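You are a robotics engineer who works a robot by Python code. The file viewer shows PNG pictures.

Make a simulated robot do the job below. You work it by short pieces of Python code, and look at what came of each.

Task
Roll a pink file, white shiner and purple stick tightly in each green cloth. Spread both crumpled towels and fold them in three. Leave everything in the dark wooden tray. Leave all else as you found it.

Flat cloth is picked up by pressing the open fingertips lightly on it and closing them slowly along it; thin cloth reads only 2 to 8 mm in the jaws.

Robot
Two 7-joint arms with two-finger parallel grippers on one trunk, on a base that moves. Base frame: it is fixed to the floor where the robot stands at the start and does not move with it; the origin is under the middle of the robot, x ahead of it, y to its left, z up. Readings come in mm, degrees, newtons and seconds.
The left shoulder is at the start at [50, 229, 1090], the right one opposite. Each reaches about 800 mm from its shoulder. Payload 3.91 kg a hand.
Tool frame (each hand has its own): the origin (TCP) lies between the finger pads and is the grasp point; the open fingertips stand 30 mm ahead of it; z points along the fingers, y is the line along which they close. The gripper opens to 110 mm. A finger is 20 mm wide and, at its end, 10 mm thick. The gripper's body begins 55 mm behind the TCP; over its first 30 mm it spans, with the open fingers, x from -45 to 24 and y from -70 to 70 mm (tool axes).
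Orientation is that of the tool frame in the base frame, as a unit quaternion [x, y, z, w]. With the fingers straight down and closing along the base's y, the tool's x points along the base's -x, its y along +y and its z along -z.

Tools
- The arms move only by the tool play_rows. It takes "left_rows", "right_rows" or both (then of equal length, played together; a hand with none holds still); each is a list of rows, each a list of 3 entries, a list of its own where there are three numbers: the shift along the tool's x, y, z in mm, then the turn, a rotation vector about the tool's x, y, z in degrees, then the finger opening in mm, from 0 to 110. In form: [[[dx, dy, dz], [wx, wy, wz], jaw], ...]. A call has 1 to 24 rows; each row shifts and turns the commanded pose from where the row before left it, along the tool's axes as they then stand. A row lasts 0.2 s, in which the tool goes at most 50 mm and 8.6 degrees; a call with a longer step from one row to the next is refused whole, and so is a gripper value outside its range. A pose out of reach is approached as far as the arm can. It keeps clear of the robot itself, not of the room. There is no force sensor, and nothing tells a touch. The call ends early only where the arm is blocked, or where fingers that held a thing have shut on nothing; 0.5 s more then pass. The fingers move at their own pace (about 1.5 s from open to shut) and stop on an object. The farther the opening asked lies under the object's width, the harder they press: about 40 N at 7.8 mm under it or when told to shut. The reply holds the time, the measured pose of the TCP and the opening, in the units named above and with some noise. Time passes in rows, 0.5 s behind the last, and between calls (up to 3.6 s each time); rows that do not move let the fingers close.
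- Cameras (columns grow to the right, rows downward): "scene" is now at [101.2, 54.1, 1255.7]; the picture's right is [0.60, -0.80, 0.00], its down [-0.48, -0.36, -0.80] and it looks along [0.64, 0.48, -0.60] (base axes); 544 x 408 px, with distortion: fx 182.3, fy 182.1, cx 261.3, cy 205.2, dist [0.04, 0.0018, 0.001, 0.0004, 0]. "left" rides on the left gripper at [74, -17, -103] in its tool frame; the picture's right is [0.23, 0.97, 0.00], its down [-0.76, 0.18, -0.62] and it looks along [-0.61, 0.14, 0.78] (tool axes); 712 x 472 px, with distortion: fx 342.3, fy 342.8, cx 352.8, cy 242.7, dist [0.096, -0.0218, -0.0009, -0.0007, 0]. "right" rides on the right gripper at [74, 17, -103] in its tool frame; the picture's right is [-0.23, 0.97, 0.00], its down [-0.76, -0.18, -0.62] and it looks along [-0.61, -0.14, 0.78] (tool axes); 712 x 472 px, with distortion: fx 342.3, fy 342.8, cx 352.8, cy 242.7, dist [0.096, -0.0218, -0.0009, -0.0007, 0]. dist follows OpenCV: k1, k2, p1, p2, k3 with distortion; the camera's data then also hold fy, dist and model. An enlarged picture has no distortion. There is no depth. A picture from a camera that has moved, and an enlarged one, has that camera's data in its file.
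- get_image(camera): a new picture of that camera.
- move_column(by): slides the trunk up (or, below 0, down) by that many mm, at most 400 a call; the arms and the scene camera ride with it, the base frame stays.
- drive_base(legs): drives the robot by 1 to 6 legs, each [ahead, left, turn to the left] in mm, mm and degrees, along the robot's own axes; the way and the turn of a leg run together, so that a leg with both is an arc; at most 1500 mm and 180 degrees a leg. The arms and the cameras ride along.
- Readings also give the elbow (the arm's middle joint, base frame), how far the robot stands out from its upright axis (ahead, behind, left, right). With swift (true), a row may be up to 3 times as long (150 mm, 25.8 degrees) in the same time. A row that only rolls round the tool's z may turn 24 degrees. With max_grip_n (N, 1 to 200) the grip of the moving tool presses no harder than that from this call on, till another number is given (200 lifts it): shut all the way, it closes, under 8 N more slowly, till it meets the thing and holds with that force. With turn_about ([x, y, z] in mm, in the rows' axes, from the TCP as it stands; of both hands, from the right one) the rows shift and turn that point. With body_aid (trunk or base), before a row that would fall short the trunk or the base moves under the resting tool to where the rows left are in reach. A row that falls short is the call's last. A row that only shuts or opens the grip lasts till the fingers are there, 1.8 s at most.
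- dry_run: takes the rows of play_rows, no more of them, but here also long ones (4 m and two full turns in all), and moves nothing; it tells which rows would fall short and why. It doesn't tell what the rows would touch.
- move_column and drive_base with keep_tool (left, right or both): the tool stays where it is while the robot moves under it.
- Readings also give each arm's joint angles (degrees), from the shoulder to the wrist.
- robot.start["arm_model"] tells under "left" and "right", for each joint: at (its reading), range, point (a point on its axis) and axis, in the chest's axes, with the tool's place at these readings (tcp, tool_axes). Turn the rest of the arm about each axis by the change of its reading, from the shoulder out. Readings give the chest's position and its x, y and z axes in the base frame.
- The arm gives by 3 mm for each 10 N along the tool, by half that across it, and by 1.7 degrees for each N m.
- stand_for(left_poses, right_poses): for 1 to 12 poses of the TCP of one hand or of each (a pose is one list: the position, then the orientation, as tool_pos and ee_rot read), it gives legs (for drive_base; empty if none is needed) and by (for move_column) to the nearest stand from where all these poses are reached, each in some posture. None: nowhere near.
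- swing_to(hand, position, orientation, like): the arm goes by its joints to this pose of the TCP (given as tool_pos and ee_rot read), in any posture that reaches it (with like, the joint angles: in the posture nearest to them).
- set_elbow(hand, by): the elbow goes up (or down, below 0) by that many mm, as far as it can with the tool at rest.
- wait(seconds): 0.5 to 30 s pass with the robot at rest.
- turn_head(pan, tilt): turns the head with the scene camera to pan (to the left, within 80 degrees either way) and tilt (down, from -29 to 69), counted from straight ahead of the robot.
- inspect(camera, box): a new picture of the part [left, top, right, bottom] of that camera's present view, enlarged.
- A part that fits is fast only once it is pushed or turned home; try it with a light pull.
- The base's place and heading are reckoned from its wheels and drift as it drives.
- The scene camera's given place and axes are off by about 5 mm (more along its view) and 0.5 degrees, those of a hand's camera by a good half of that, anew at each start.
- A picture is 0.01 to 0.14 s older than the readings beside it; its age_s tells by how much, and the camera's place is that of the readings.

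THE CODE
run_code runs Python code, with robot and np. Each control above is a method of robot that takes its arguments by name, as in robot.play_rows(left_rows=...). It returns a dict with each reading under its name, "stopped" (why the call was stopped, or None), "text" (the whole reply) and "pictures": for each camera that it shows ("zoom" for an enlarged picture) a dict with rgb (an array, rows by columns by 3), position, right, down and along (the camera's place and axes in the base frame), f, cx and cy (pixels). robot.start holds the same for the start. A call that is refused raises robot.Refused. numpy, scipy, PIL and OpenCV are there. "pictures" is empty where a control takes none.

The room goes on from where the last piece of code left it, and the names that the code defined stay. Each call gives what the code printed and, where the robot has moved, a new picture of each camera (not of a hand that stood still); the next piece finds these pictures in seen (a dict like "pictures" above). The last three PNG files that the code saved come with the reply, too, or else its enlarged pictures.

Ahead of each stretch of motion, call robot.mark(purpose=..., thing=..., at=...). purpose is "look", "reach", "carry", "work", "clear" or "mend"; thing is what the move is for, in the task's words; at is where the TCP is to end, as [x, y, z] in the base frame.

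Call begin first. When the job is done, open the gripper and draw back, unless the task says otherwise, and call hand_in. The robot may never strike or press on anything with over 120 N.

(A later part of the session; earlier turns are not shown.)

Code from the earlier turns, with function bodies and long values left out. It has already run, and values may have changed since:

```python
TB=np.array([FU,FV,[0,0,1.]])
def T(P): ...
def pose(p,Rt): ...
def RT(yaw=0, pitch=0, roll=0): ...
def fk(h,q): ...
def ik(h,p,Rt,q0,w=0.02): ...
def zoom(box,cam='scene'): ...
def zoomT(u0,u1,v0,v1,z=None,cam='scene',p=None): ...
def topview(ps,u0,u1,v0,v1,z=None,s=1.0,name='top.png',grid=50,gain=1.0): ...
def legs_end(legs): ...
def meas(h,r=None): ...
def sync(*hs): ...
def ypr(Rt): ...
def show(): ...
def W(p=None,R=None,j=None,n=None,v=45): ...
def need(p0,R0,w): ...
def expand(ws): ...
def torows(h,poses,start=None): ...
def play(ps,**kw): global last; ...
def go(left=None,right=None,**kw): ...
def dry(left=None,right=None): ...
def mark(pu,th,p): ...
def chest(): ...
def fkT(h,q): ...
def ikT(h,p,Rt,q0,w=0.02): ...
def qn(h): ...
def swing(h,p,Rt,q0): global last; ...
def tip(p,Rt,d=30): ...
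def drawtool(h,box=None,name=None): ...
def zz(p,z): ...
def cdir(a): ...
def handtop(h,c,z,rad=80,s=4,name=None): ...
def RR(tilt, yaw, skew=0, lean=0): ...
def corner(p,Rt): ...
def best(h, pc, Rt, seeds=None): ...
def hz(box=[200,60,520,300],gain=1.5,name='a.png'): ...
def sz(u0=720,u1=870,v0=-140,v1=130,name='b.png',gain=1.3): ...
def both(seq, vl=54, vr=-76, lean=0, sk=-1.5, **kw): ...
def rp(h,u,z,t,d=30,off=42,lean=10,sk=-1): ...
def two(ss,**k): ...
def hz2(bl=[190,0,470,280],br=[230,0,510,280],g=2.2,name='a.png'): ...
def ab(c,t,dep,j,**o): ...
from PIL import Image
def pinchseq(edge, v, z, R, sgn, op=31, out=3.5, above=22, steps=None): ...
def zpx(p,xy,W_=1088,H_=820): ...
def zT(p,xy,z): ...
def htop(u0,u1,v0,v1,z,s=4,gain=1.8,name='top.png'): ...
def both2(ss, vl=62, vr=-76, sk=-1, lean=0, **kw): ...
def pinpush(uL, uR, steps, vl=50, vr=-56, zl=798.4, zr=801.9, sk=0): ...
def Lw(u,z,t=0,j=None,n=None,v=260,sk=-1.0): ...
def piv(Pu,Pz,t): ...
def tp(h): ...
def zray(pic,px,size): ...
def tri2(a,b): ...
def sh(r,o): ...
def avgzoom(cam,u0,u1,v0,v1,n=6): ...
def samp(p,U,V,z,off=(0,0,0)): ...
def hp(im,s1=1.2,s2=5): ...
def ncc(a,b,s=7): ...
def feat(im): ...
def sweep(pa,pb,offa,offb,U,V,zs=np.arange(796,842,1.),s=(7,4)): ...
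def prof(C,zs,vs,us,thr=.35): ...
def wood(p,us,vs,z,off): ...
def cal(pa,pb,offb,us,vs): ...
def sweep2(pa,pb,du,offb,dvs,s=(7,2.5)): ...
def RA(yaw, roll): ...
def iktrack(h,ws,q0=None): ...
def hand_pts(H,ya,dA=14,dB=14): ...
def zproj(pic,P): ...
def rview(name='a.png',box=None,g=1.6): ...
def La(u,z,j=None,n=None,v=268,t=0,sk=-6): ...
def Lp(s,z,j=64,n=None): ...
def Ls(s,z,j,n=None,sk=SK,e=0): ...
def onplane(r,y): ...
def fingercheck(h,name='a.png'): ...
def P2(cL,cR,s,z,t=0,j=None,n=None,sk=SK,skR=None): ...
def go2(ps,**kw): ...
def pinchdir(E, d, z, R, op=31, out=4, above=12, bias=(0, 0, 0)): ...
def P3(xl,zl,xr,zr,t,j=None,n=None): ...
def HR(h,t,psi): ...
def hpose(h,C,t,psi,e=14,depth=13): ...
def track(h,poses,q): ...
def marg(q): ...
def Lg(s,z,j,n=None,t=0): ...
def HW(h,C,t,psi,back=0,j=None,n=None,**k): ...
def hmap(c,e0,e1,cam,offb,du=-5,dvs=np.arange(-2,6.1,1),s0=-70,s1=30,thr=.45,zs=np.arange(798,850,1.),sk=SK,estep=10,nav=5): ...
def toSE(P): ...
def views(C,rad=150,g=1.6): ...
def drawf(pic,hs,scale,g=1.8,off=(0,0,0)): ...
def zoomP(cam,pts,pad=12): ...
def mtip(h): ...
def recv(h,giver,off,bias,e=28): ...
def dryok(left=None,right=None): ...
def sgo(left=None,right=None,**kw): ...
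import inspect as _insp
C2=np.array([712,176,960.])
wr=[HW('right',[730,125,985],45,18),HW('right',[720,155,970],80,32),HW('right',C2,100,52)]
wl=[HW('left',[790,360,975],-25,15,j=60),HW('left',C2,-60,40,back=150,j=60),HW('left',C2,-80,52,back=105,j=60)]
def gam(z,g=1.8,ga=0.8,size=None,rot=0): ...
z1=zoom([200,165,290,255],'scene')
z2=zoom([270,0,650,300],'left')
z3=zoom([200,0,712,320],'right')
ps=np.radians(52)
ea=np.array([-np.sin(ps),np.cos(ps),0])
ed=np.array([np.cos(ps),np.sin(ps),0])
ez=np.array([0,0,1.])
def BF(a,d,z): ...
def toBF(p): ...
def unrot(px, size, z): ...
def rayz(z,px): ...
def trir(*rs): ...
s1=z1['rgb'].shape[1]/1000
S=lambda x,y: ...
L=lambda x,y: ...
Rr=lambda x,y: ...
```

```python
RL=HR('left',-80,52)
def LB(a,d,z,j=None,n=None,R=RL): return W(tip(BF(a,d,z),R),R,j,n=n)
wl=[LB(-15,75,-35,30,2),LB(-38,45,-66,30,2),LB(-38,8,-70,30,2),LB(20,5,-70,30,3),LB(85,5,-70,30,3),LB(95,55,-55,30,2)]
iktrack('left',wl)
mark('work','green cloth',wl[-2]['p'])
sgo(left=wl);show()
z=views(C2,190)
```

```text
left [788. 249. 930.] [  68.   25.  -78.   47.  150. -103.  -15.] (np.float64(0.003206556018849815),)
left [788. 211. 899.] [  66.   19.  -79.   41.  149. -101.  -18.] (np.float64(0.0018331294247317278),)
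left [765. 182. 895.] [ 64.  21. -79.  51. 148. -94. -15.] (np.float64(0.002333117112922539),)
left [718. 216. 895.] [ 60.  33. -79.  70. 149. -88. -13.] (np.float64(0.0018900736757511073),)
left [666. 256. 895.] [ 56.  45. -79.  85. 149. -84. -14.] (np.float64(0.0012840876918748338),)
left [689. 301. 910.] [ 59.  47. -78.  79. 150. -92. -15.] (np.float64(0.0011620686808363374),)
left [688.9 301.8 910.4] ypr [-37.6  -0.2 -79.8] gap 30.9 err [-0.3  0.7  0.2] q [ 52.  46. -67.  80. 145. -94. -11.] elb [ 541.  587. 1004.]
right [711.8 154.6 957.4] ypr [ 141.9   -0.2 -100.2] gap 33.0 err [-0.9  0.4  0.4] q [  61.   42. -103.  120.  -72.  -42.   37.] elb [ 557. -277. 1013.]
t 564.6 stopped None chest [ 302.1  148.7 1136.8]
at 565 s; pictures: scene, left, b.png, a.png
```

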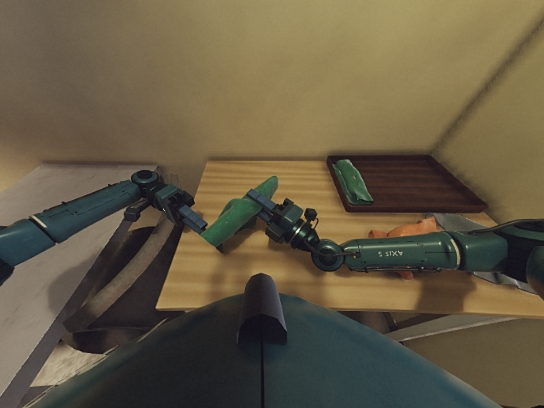

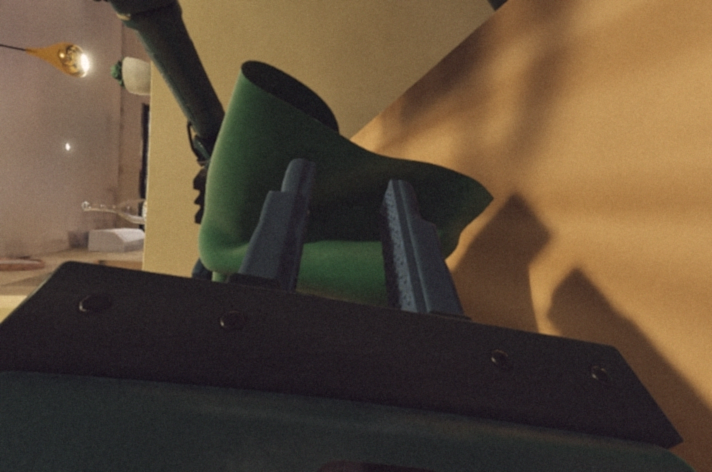

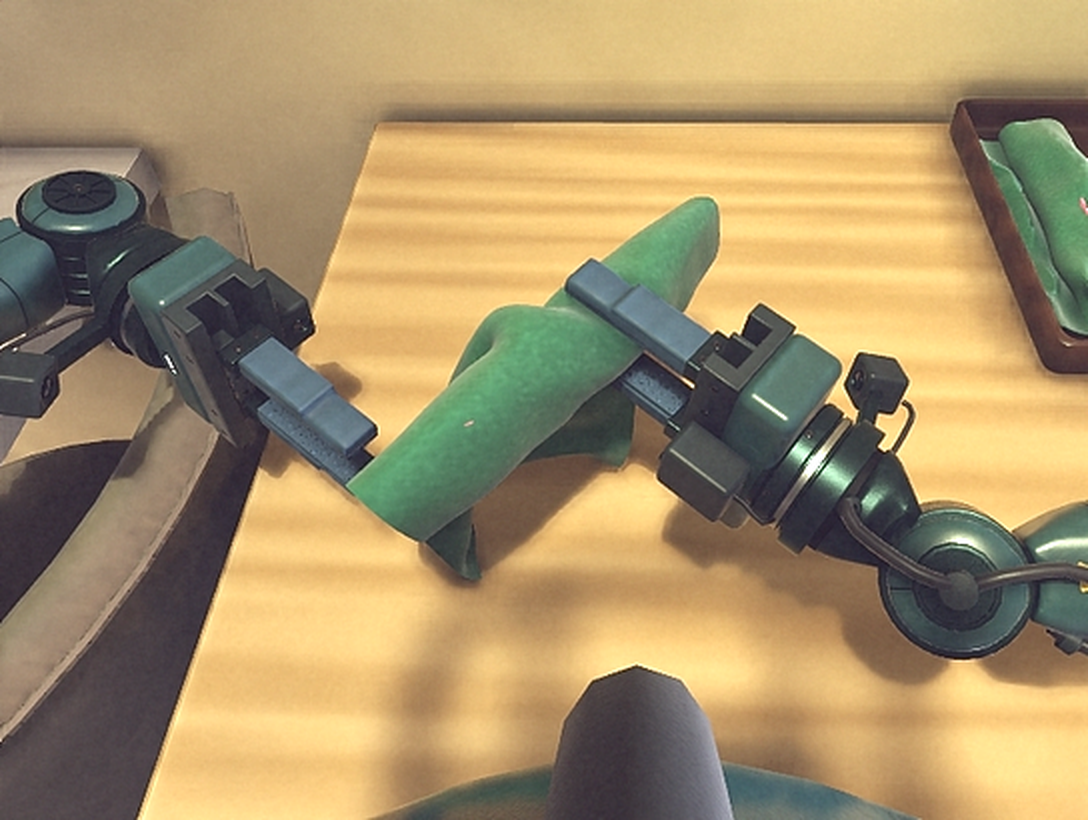

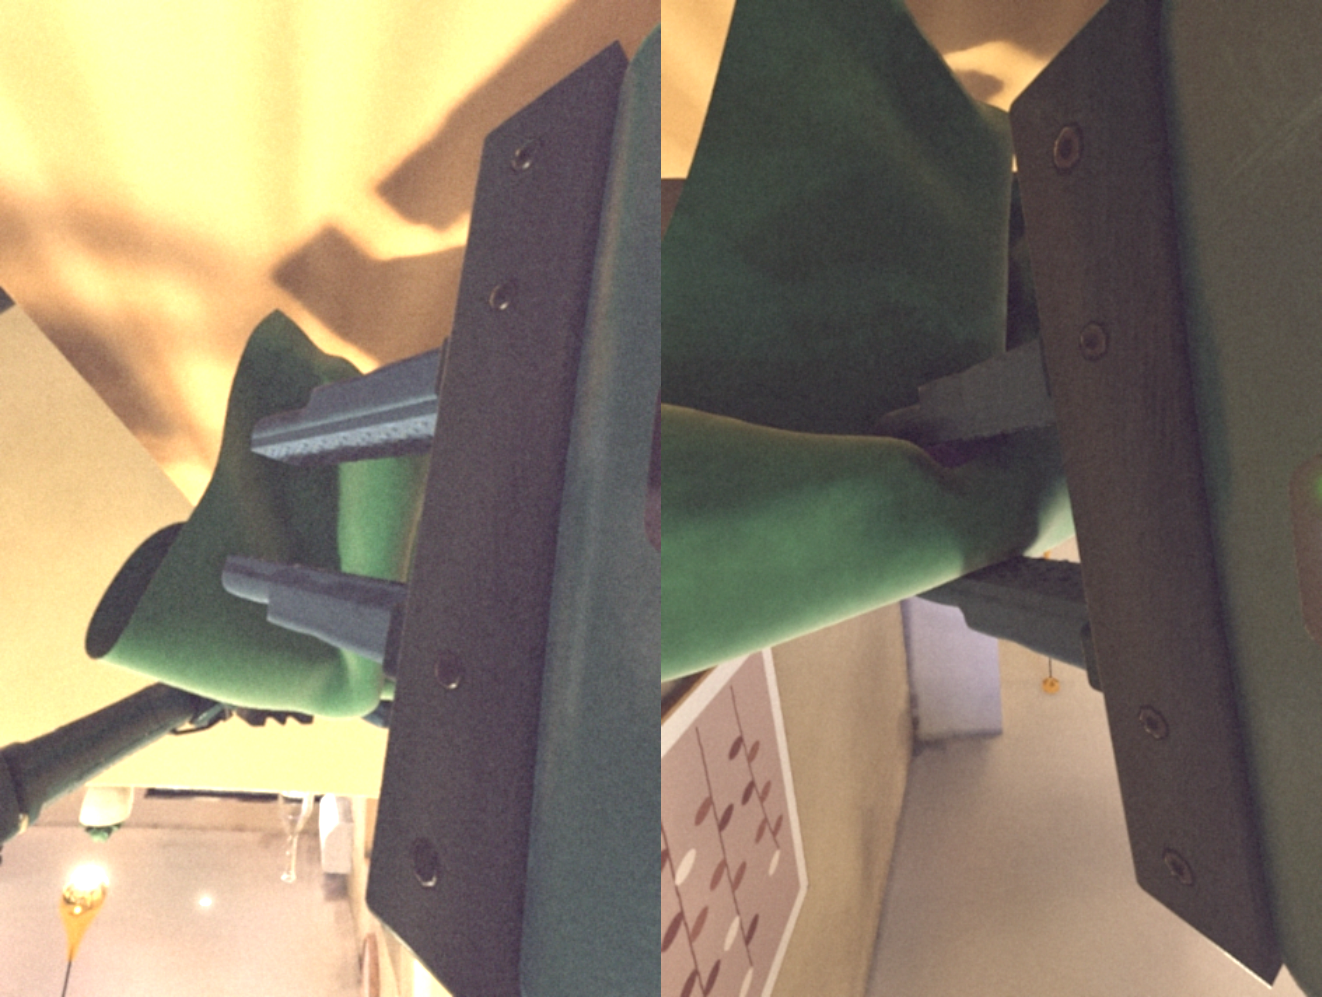

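```python
z1=zoom([195,165,290,260],'scene');gam(z1,1.6).resize((1000,1000*z1['rgb'].shape[0]//z1['rgb'].shape[1]),Image.LANCZOS).save('a.png')
z2=zoom([170,40,520,310],'left');gam(z2,4,rot=-1).resize((800,1200),Image.LANCZOS).save('b.png')
z3=zoom([150,0,712,320],'right');gam(z3,3,rot=-1).resize((700,1050),Image.LANCZOS).save('c.png')
```

```text
at 567 s; pictures: a.png, b.png, c.png
```

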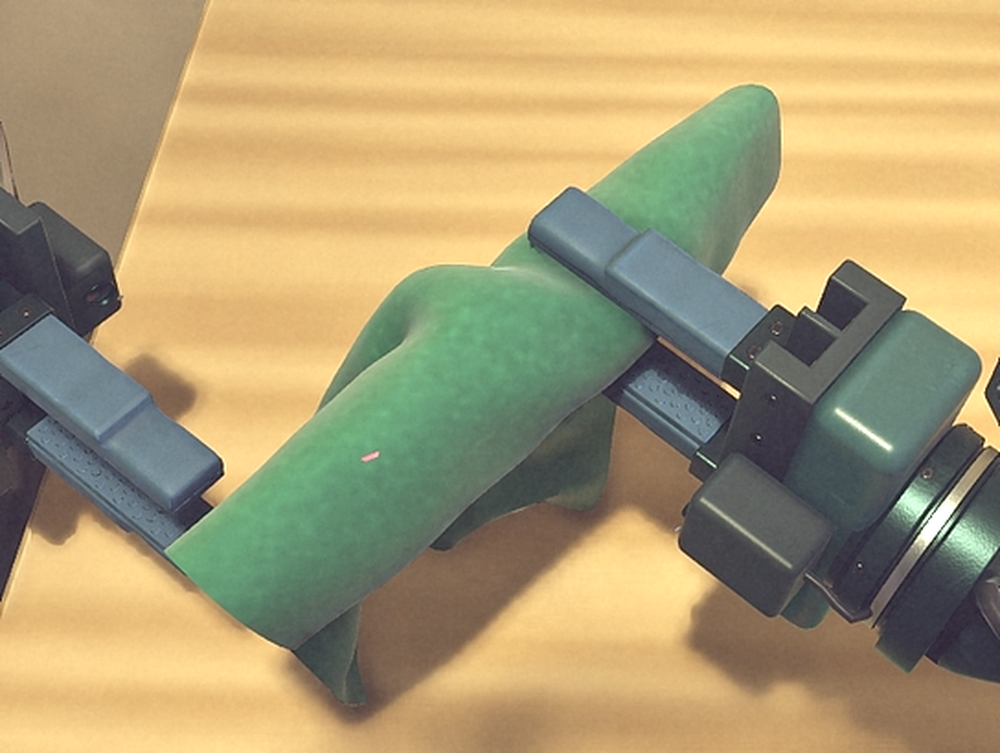

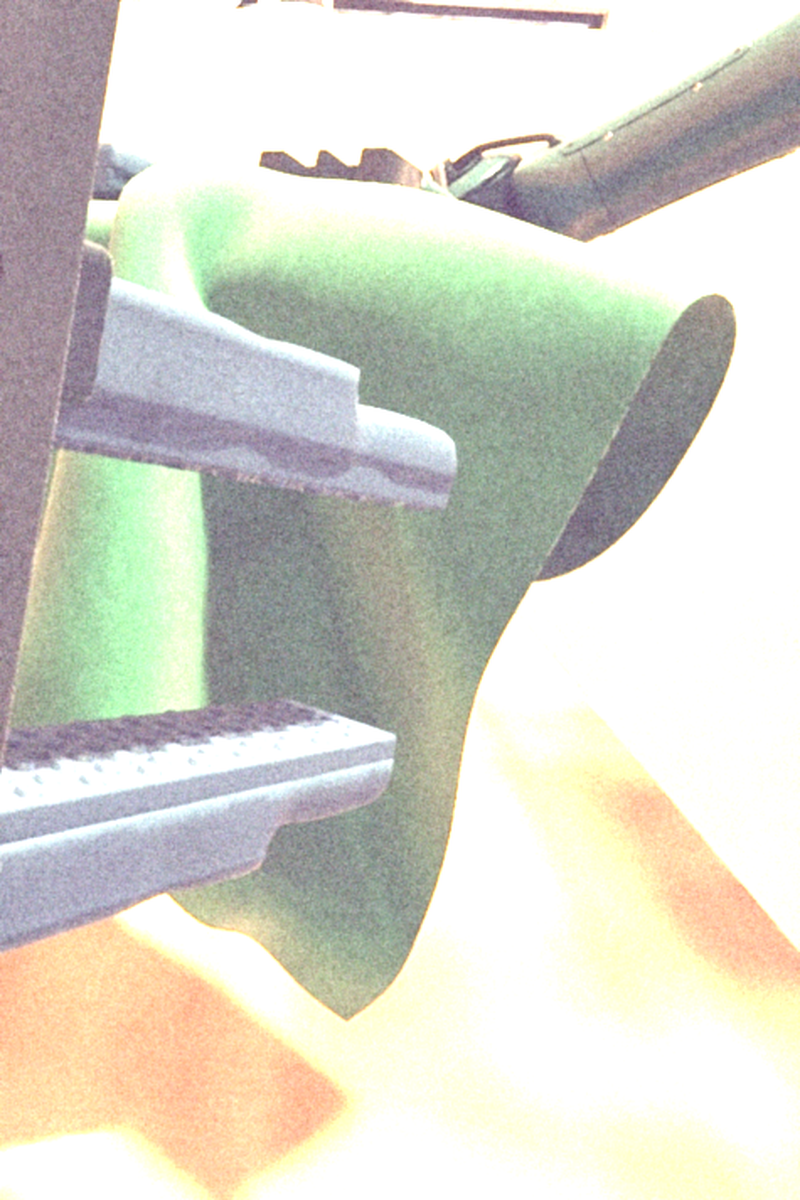

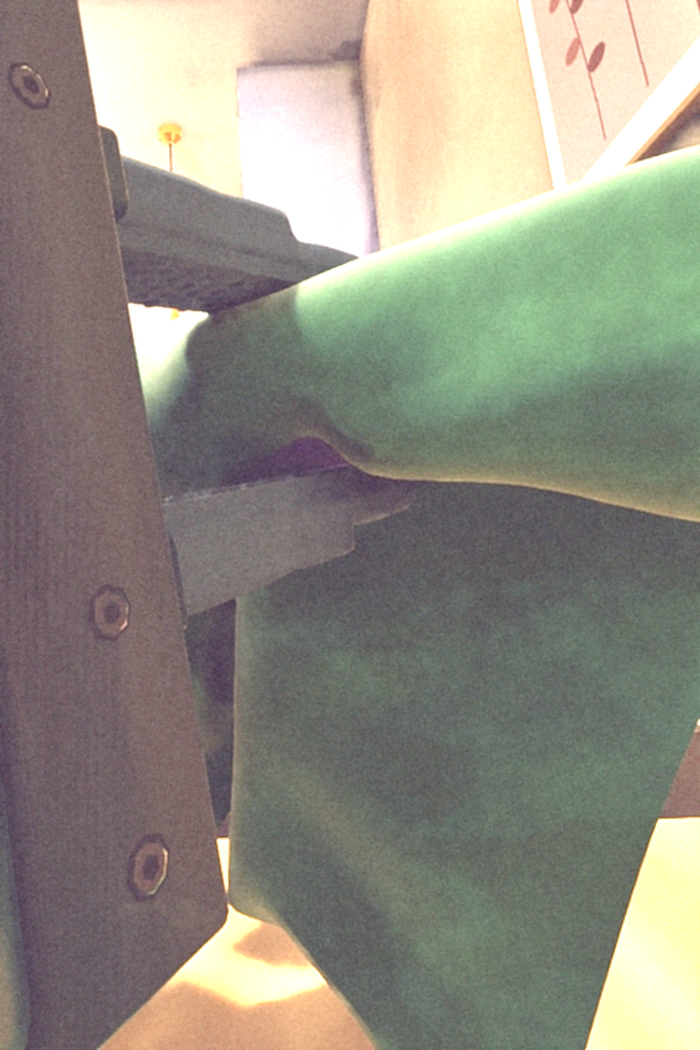

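```python
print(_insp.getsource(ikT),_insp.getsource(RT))
for h in('left','right'):print([j['range'] for j in robot.start['arm_model'][h]['joints']] if 'joints' in robot.start['arm_model'][h] else robot.start['arm_model'][h].keys())
for h,yaw in(('left',-90),('right',90)):
    print(h,RR(0,yaw,0,20)[:,2].round(2),RR(0,yaw,0,20)[:,0].round(2))
```

```text
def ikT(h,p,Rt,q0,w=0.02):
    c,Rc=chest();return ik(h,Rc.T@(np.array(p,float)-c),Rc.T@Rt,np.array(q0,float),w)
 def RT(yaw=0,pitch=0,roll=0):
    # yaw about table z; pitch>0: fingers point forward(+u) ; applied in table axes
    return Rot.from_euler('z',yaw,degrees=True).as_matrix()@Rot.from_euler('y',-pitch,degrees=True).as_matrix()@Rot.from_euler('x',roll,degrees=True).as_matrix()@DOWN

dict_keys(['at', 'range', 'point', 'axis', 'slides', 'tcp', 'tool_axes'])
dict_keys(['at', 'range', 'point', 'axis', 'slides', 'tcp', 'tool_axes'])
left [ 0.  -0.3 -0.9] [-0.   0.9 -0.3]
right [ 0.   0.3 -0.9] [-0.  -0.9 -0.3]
at 567 s; pictures: none, as the robot has not moved
```

```python
print(robot.start['arm_model']['left']['range'],robot.start['arm_model']['right']['range'])
def GP(h,C,a,t,lean=0,psi=0,depth=13,back=0):
    R=RR(t,-90 if h=='left' else 90,psi,lean);e=np.array([-np.sin(np.radians(psi)),np.cos(np.radians(psi)),0])
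    zz=R[:,2]
    return tip(np.array(C,float)+a*e+(depth-back)*zz,R),R
def GW(h,C,a,t,lean=0,psi=0,j=None,n=None,**k):
    p,R=GP(h,C,a,t,lean,psi,**k);return W(p,R,j,n=n)
qL=np.array([98,52,-97,110,87,-81,-41.]);qR=np.array([91,25,-80,109,82,-100,2.])
for u in(680,720,760):
  for lean in(15,25):
    for t in(-45,0,45):
        o=[]
        for h,a,q in(('left',40,qL),('right',-40,qR)):
            p,R=GP(h,[u,148,838],a,t,lean);r=ikT(h,p,R,q);o+=[np.round(r[0]).astype(int),round(float(r[1]),2)]
        print(u,lean,t,*o)
```

```text
[[-66.0, 170.0], [-23.0, 147.0], [-147.0, 147.0], [2.0, 144.0], [-164.0, 164.0], [-115.0, 115.0], [-172.0, 172.0]] [[-66.0, 170.0], [-23.0, 147.0], [-147.0, 147.0], [2.0, 144.0], [-164.0, 164.0], [-115.0, 115.0], [-172.0, 172.0]]
680 15 -45 [ 73  22 -93  74 122 -91 -33] 0.01 [  62   18  -74   73  108 -102  -29] 0.01
680 15 0 [ 80  34 -98 114  79 -66  -9] 0.01 [ 70  33 -86 113  75 -75 -12] 0.01
680 15 45 [  62   35 -102  134    7  -82   12] 0.03 [  68   33 -107  133    9  -80   15] 0.02
680 25 -45 [ 70  27 -90  79 125 -84 -35] 0.01 [ 58  24 -70  77 110 -96 -30] 0.01
680 25 0 [ 77  40 -97 116  80 -57 -14] 0.01 [ 65  39 -83 115  76 -66 -18] 0.01
680 25 45 [ 55  44 -96 134   4 -66   5] 0.03 [  60   42 -100  134    4  -65    8] 0.03
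720 15 -45 [ 73  16 -90  60 121 -98 -39] 0.02 [  64   13  -72   58  106 -107  -37] 0.02
720 15 0 [ 81  32 -98 105  84 -66 -16] 0.01 [ 71  31 -85 104  77 -75 -19] 0.01
720 15 45 [ 64  36 -99 128  11 -75   8] 0.02 [  68   34 -103  127   13  -74   11] 0.02
720 25 -45 [ 70  22 -88  66 124 -91 -39] 0.02 [  61   18  -69   64  109 -100  -35] 0.02
720 25 0 [ 78  38 -96 107  86 -57 -22] 0.01 [ 66  36 -81 106  80 -67 -24] 0.01
720 25 45 [ 57  43 -92 128  10 -60   1] 0.03 [ 61  42 -96 127  10 -59   4] 0.02
760 15 -45 [  73    8  -87   41  117 -105  -47] 0.04 [  68    4  -71   38  101 -111  -47] 0.04
760 15 0 [ 81  29 -97  96  87 -66 -23] 0.0 [ 71  28 -83  95  80 -76 -25] 0.01
760 15 45 [ 65  35 -96 121  15 -69   4] 0.02 [  69   34 -100  120   16  -68    6] 0.02
760 25 -45 [ 71  14 -85  49 122 -98 -45] 0.03 [  64   10  -67   46  106 -105  -44] 0.03
760 25 0 [ 78  35 -94  98  91 -58 -30] 0.0 [ 67  32 -79  96  83 -68 -31] 0.01
760 25 45 [ 58  42 -90 121  15 -55  -3] 0.03 [ 62  41 -93 120  16 -54  -1] 0.02
at 567 s; pictures: none, as the robot has not moved
```

```python
wl=[W(tip([715,345,930],HR('left',-65,42)),HR('left',-65,42),20),W(tip([730,370,930],RR(-30,-90,15,15)),RR(-30,-90,15,15),10),W(tip([700,370,920],RR(0,-90,0,25)),RR(0,-90,0,25),0)]+[W()]*4
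wr=[HW('right',[715,170,968],95,48),HW('right',[712,155,985],62,24),HW('right',[665,148,992],25,6),HW('right',[625,148,985],5,0),HW('right',[640,148,935],5,0,n=2),HW('right',[680,148,880],5,0,n=2),HW('right',[735,148,834],5,0,n=3)]
iktrack('right',wr);iktrack('left',wl[:3])
mark('work','green cloth',wr[-1]['p'])
sgo(left=wl,right=wr);show()
z=views([700,148,815],190)
```

```text
right [714. 148. 967.] [  65.   43. -105.  125.  -56.  -44.   25.] (np.float64(0.008697959225599345),)
right [704. 136. 993.] [ 85.  30. -99. 138.  16. -83.   1.] (np.float64(0.004238546655468269),)
right [ 659.  133. 1007.] [  90.   19.  -81.  126.   70. -102.    7.] (np.float64(0.001954716962156051),)
right [ 624.  134. 1002.] [  86.   17.  -76.  120.   88. -104.   11.] (np.float64(0.0009312694379861764),)
right [639. 134. 952.] [  81.   18.  -81.  118.   81. -100.    8.] (np.float64(0.0007766370008717097),)
right [679. 134. 897.] [ 77.  19. -86. 110.  73. -94.  -1.] (np.float64(0.0010505548842609919),)
right [734. 134. 851.] [ 74.  17. -89.  96.  70. -87. -11.] (np.float64(0.001107314377405534),)
left [735. 363. 943.] [  66.   43.  -69.   67.  134. -112.  -15.] (np.float64(0.0022194779854615094),)
left [742. 381. 955.] [  72.   51.  -68.   87.  112. -103.  -31.] (np.float64(0.0012523815441106928),)
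left [700. 383. 947.] [ 64.  69. -63. 116. 101. -78. -46.] (np.float64(0.0021514187285971422),)
left [700.  382.7 947.9] ypr [-89.9  25.   -0.2] gap 0.0 err [0.  0.  0.7] q [ 65.  70. -64. 116. 101. -78. -46.] elb [ 475.  660. 1091.]
right [732.8 134.7 850.7] ypr [90.2 -0.  -5.4] gap 33.0 err [-0.8  0.7 -0.2] q [ 79.  17. -94.  97.  73. -83.  -9.] elb [ 645. -156. 1076.]
t 572.2 stopped None chest [ 302.2  148.8 1136.4]
at 572 s; pictures: scene, right, left, b.png, a.png
```

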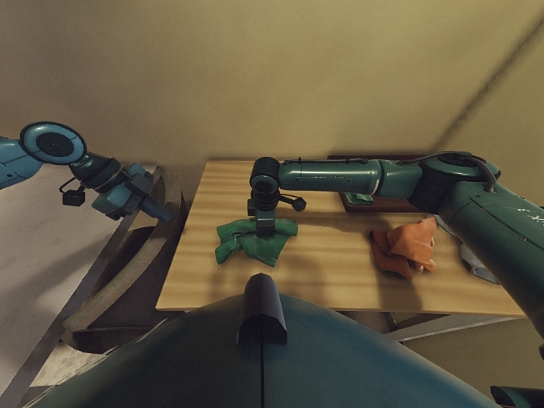

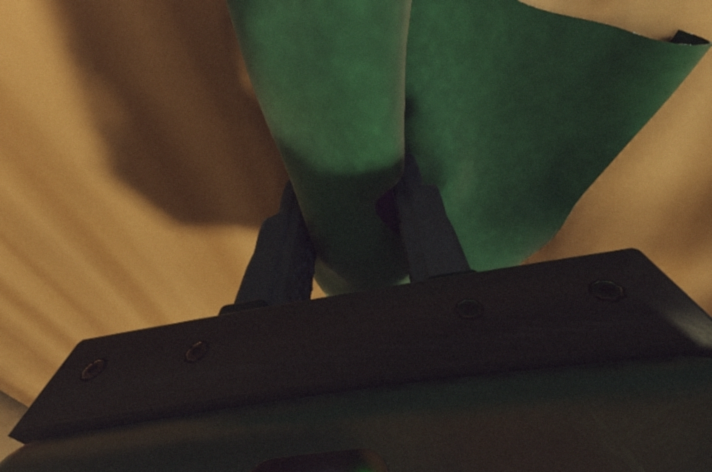

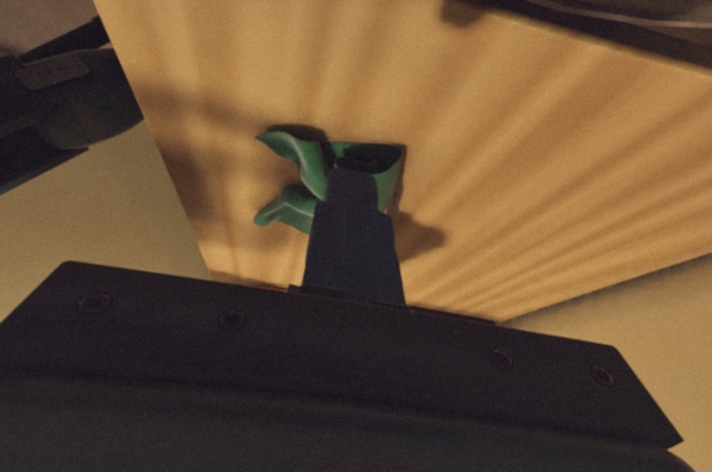

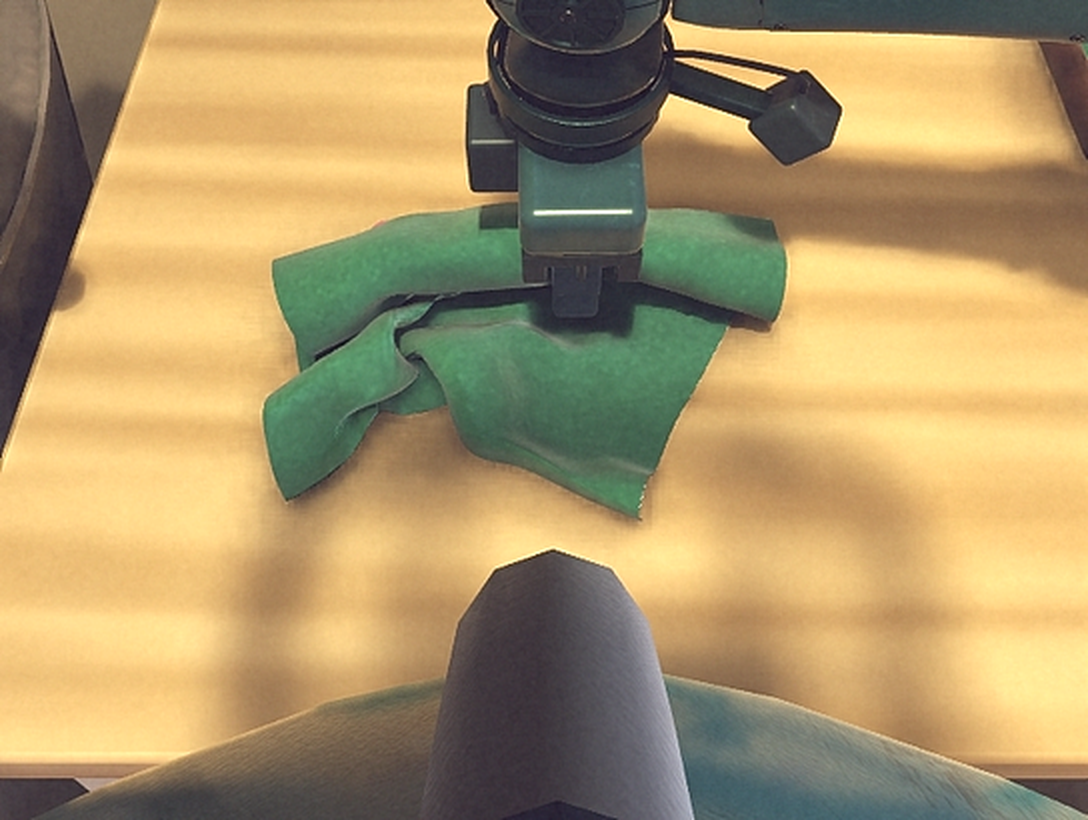

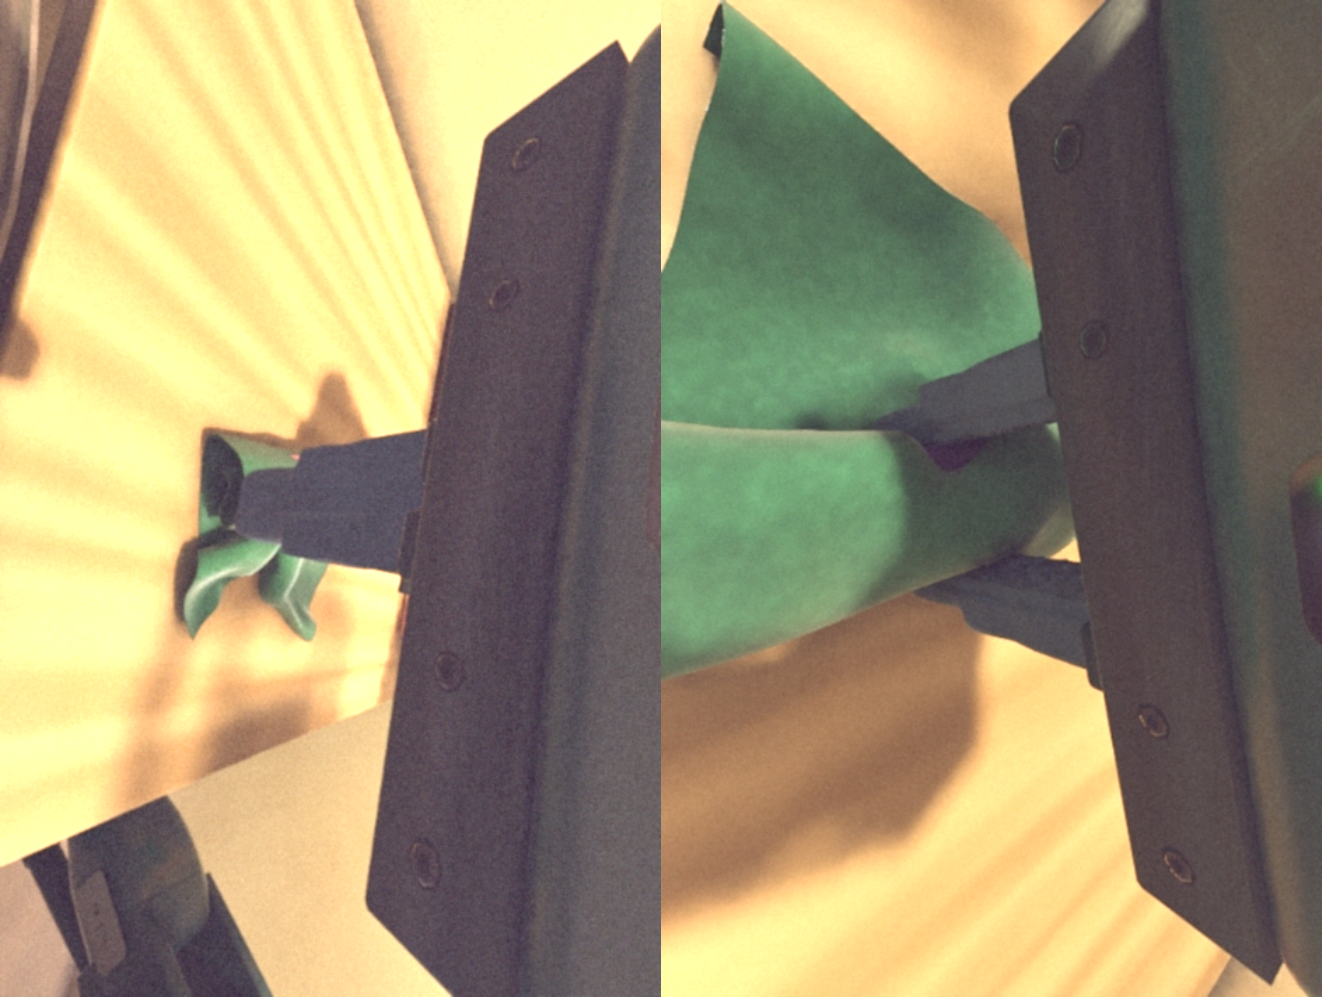

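```python
z1=zoom([208,205,308,280],'scene');gam(z1,1.9,size=(1200,900)).save('a.png')
z2=zoom([240,115,420,235],'left');gam(z2,3,size=(1200,800)).save('b.png')
for nm,px in dict(a=(300,700)).items(): pass
```

```text
at 572 s; pictures: a.png, b.png
```

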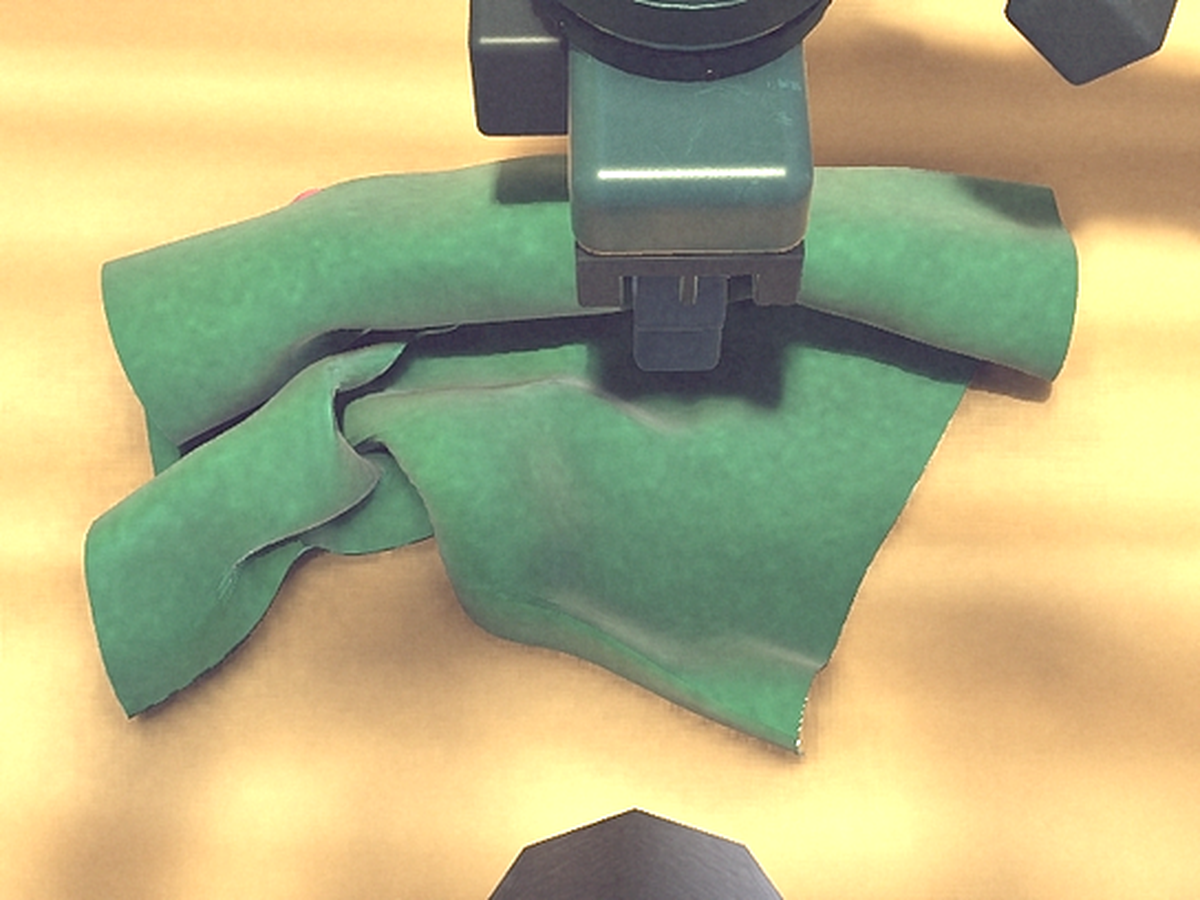

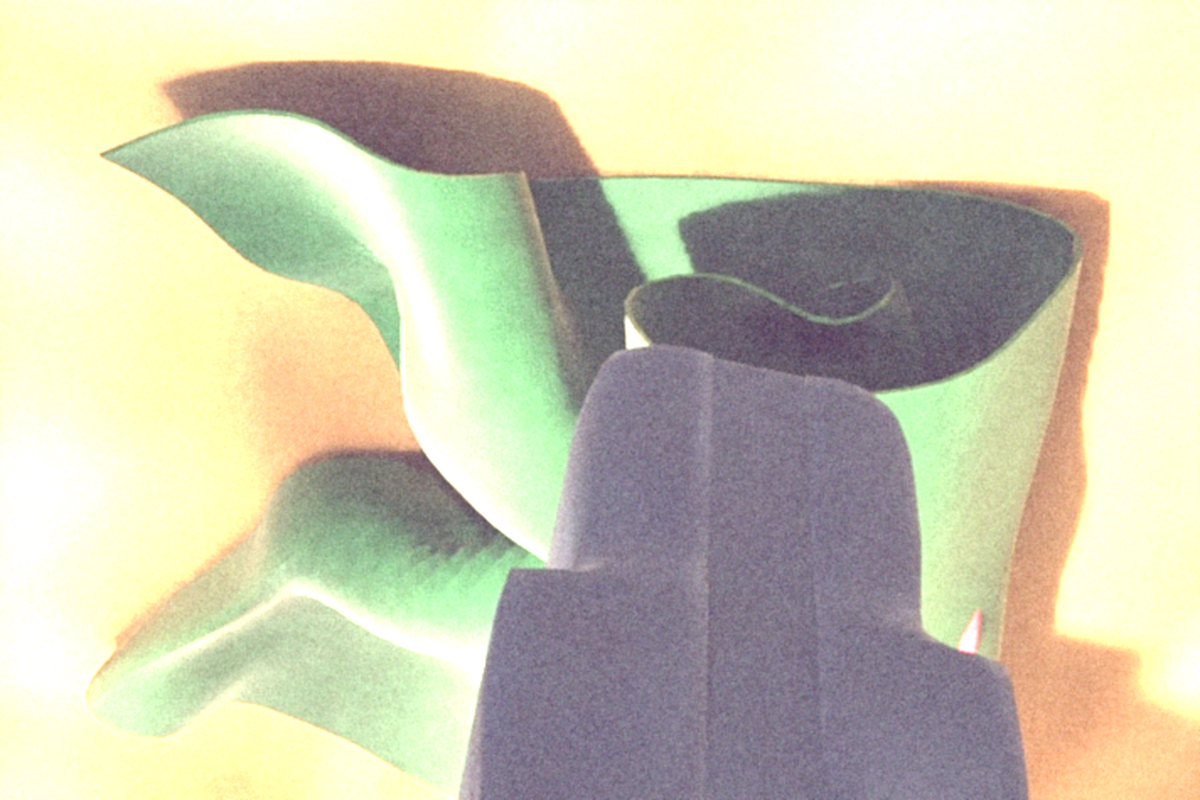

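```python
def onp(z,px,size,ax,val):
    o,d=zray(z,px,size);return o+d*(val-o[ax])/d[ax]
SZ=(1200,900)
for nm,px,zz in(('lcorner',(130,716),805),('lhump',(88,535),822),('ledge',(155,470),801),('mid',(380,552),801),('mid2',(435,538),801),('mid3',(480,628),803),('rcorner',(800,752),803),('redge',(975,378),803),('rend',(1075,270),825),('lend',(105,270),830),('pink',(305,196),842)):
    print(nm,onp(z1,px,SZ,2,zz).round())
print(trir(zray(z1,(130,716),SZ),zray(z2,(102,155),(1200,800))))
print(trir(zray(z1,(305,196),SZ),zray(z2,(972,635),(1200,800))))
print(trir(zray(z1,(800,752),SZ),zray(z2,(90,695),(1200,800))))
pts=[(102,155),(180,120),(270,110),(340,135),(420,172),(525,173),(700,177),(900,185),(1030,205),(1080,245),(1030,325),(950,380),(880,392),(750,385),(660,360),(627,315),(660,282),(720,276),(790,308),(840,322),(890,292)]
P=np.array([onp(z2,p,(1200,800),1,272) for p in pts]);print(P.round(),np.linalg.norm(np.diff(P,axis=0),axis=1).cumsum().round())
```

```text
lcorner [628. 261. 805.]
lhump [665. 273. 822.]
ledge [694. 265. 801.]
mid [671. 207. 801.]
mid2 [674. 194. 801.]
mid3 [650. 182. 803.]
rcorner [619. 109. 803.]
redge [717.  58. 803.]
rend [735.  33. 825.]
lend [735. 278. 830.]
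pink [748. 228. 842.]
(array([627.9, 259.5, 808.1]), [1.3, 1.3])
(array([754.1, 229.1, 833.7]), [0.4, 0.4])
(array([619. , 108.3, 804. ]), [0.8, 0.8])
[[632. 272. 820.]
 [640. 272. 812.]
 [650. 272. 807.]
 [658. 272. 808.]
 [669. 272. 811.]
 [681. 272. 808.]
 [703. 272. 802.]
 [729. 272. 796.]
 [746. 272. 794.]
 [753. 272. 799.]
 [747. 272. 814.]
 [737. 272. 825.]
 [729. 272. 830.]
 [713. 272. 833.]
 [701. 272. 832.]
 [697. 272. 826.]
 [700. 272. 820.]
 [707. 272. 817.]
 [716. 272. 820.]
 [723. 272. 820.]
 [729. 272. 814.]] [ 11.  22.  31.  42.  55.  77. 104. 121. 130. 146. 161. 171. 187. 199. 206. 213. 221. 230. 237. 246.]
at 572 s; pictures: none, as the robot has not moved
```

```python
R0=RR(0,-90,0,0)
wl=[W(tip([660,275,860],RR(0,-90,0,8)),RR(0,-90,0,8),0),W(tip([651,251,828],R0),R0,0,n=2),W(tip([647,251,808],R0),R0,0,n=2),W(tip([645,252,799.7],R0),R0,0,n=2),W(n=1),
    W(tip([617,268,799.7],R0),R0,0,n=4),W(n=1),W(tip([617,270,812],R0),R0,0,n=1),W(tip([660,300,870],RR(-10,-90,0,15)),RR(-10,-90,0,15),50)]
mark('work','green cloth',wl[5]['p'])
sgo(left=wl);show()
z1=zoom([208,205,308,280],'scene');gam(z1,1.9,size=(1200,900)).save('a.png')
```

```text
left [665.3 308.5 899.6] ypr [-87.1  14.8 -10.1] gap 50.2 err [0.3 0.7 1.1] q [ 65.  54. -72. 118.  92. -86. -26.] elb [ 540.  614. 1059.]
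right [732.8 134.5 850.9] ypr [90.1  0.  -5.5] gap 33.0 err [-0.7  0.5 -0. ] q [ 79.  17. -94.  97.  73. -83.  -9.] elb [ 645. -156. 1076.]
t 576.4 stopped None chest [ 302.1  148.8 1136.6]
at 576 s; pictures: scene, left, a.png
```

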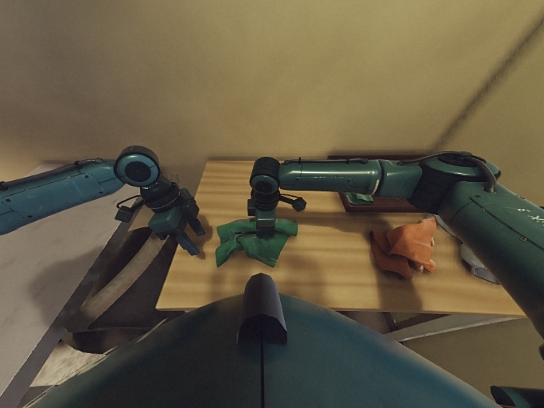

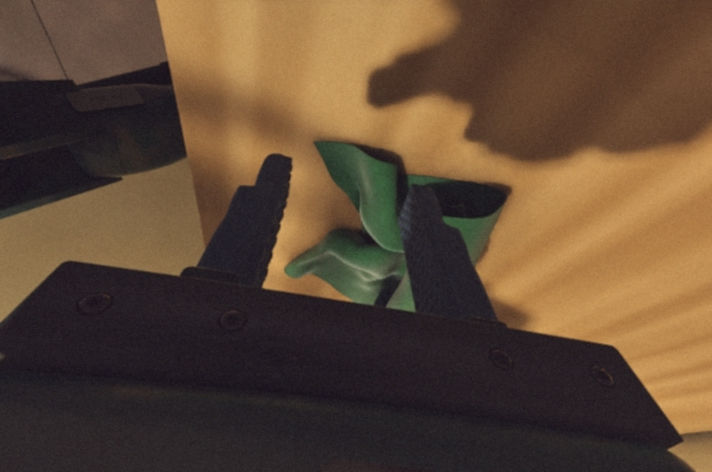

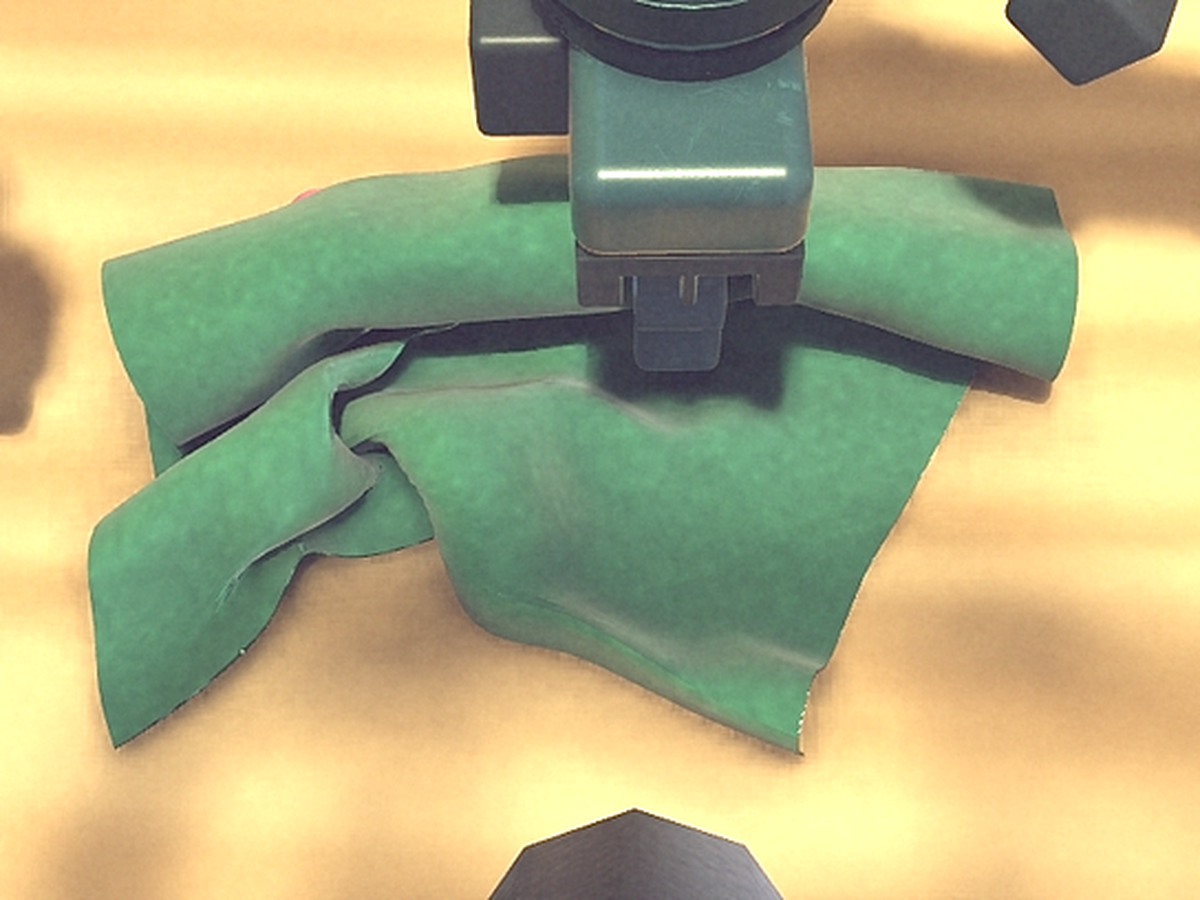

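```python
z2=zoom([270,125,520,320],'left');gam(z2,3.2,rot=2,size=(1300,1000)).save('b.png')
z3=zoom([380,0,712,290],'right');gam(z3,3.2,size=(1200,1000)).save('c.png')
z1=zoom([212,228,267,270],'scene');gam(z1,2.2,size=(1200,900)).save('a.png')
```

```text
at 576 s; pictures: b.png, c.png, a.png
```

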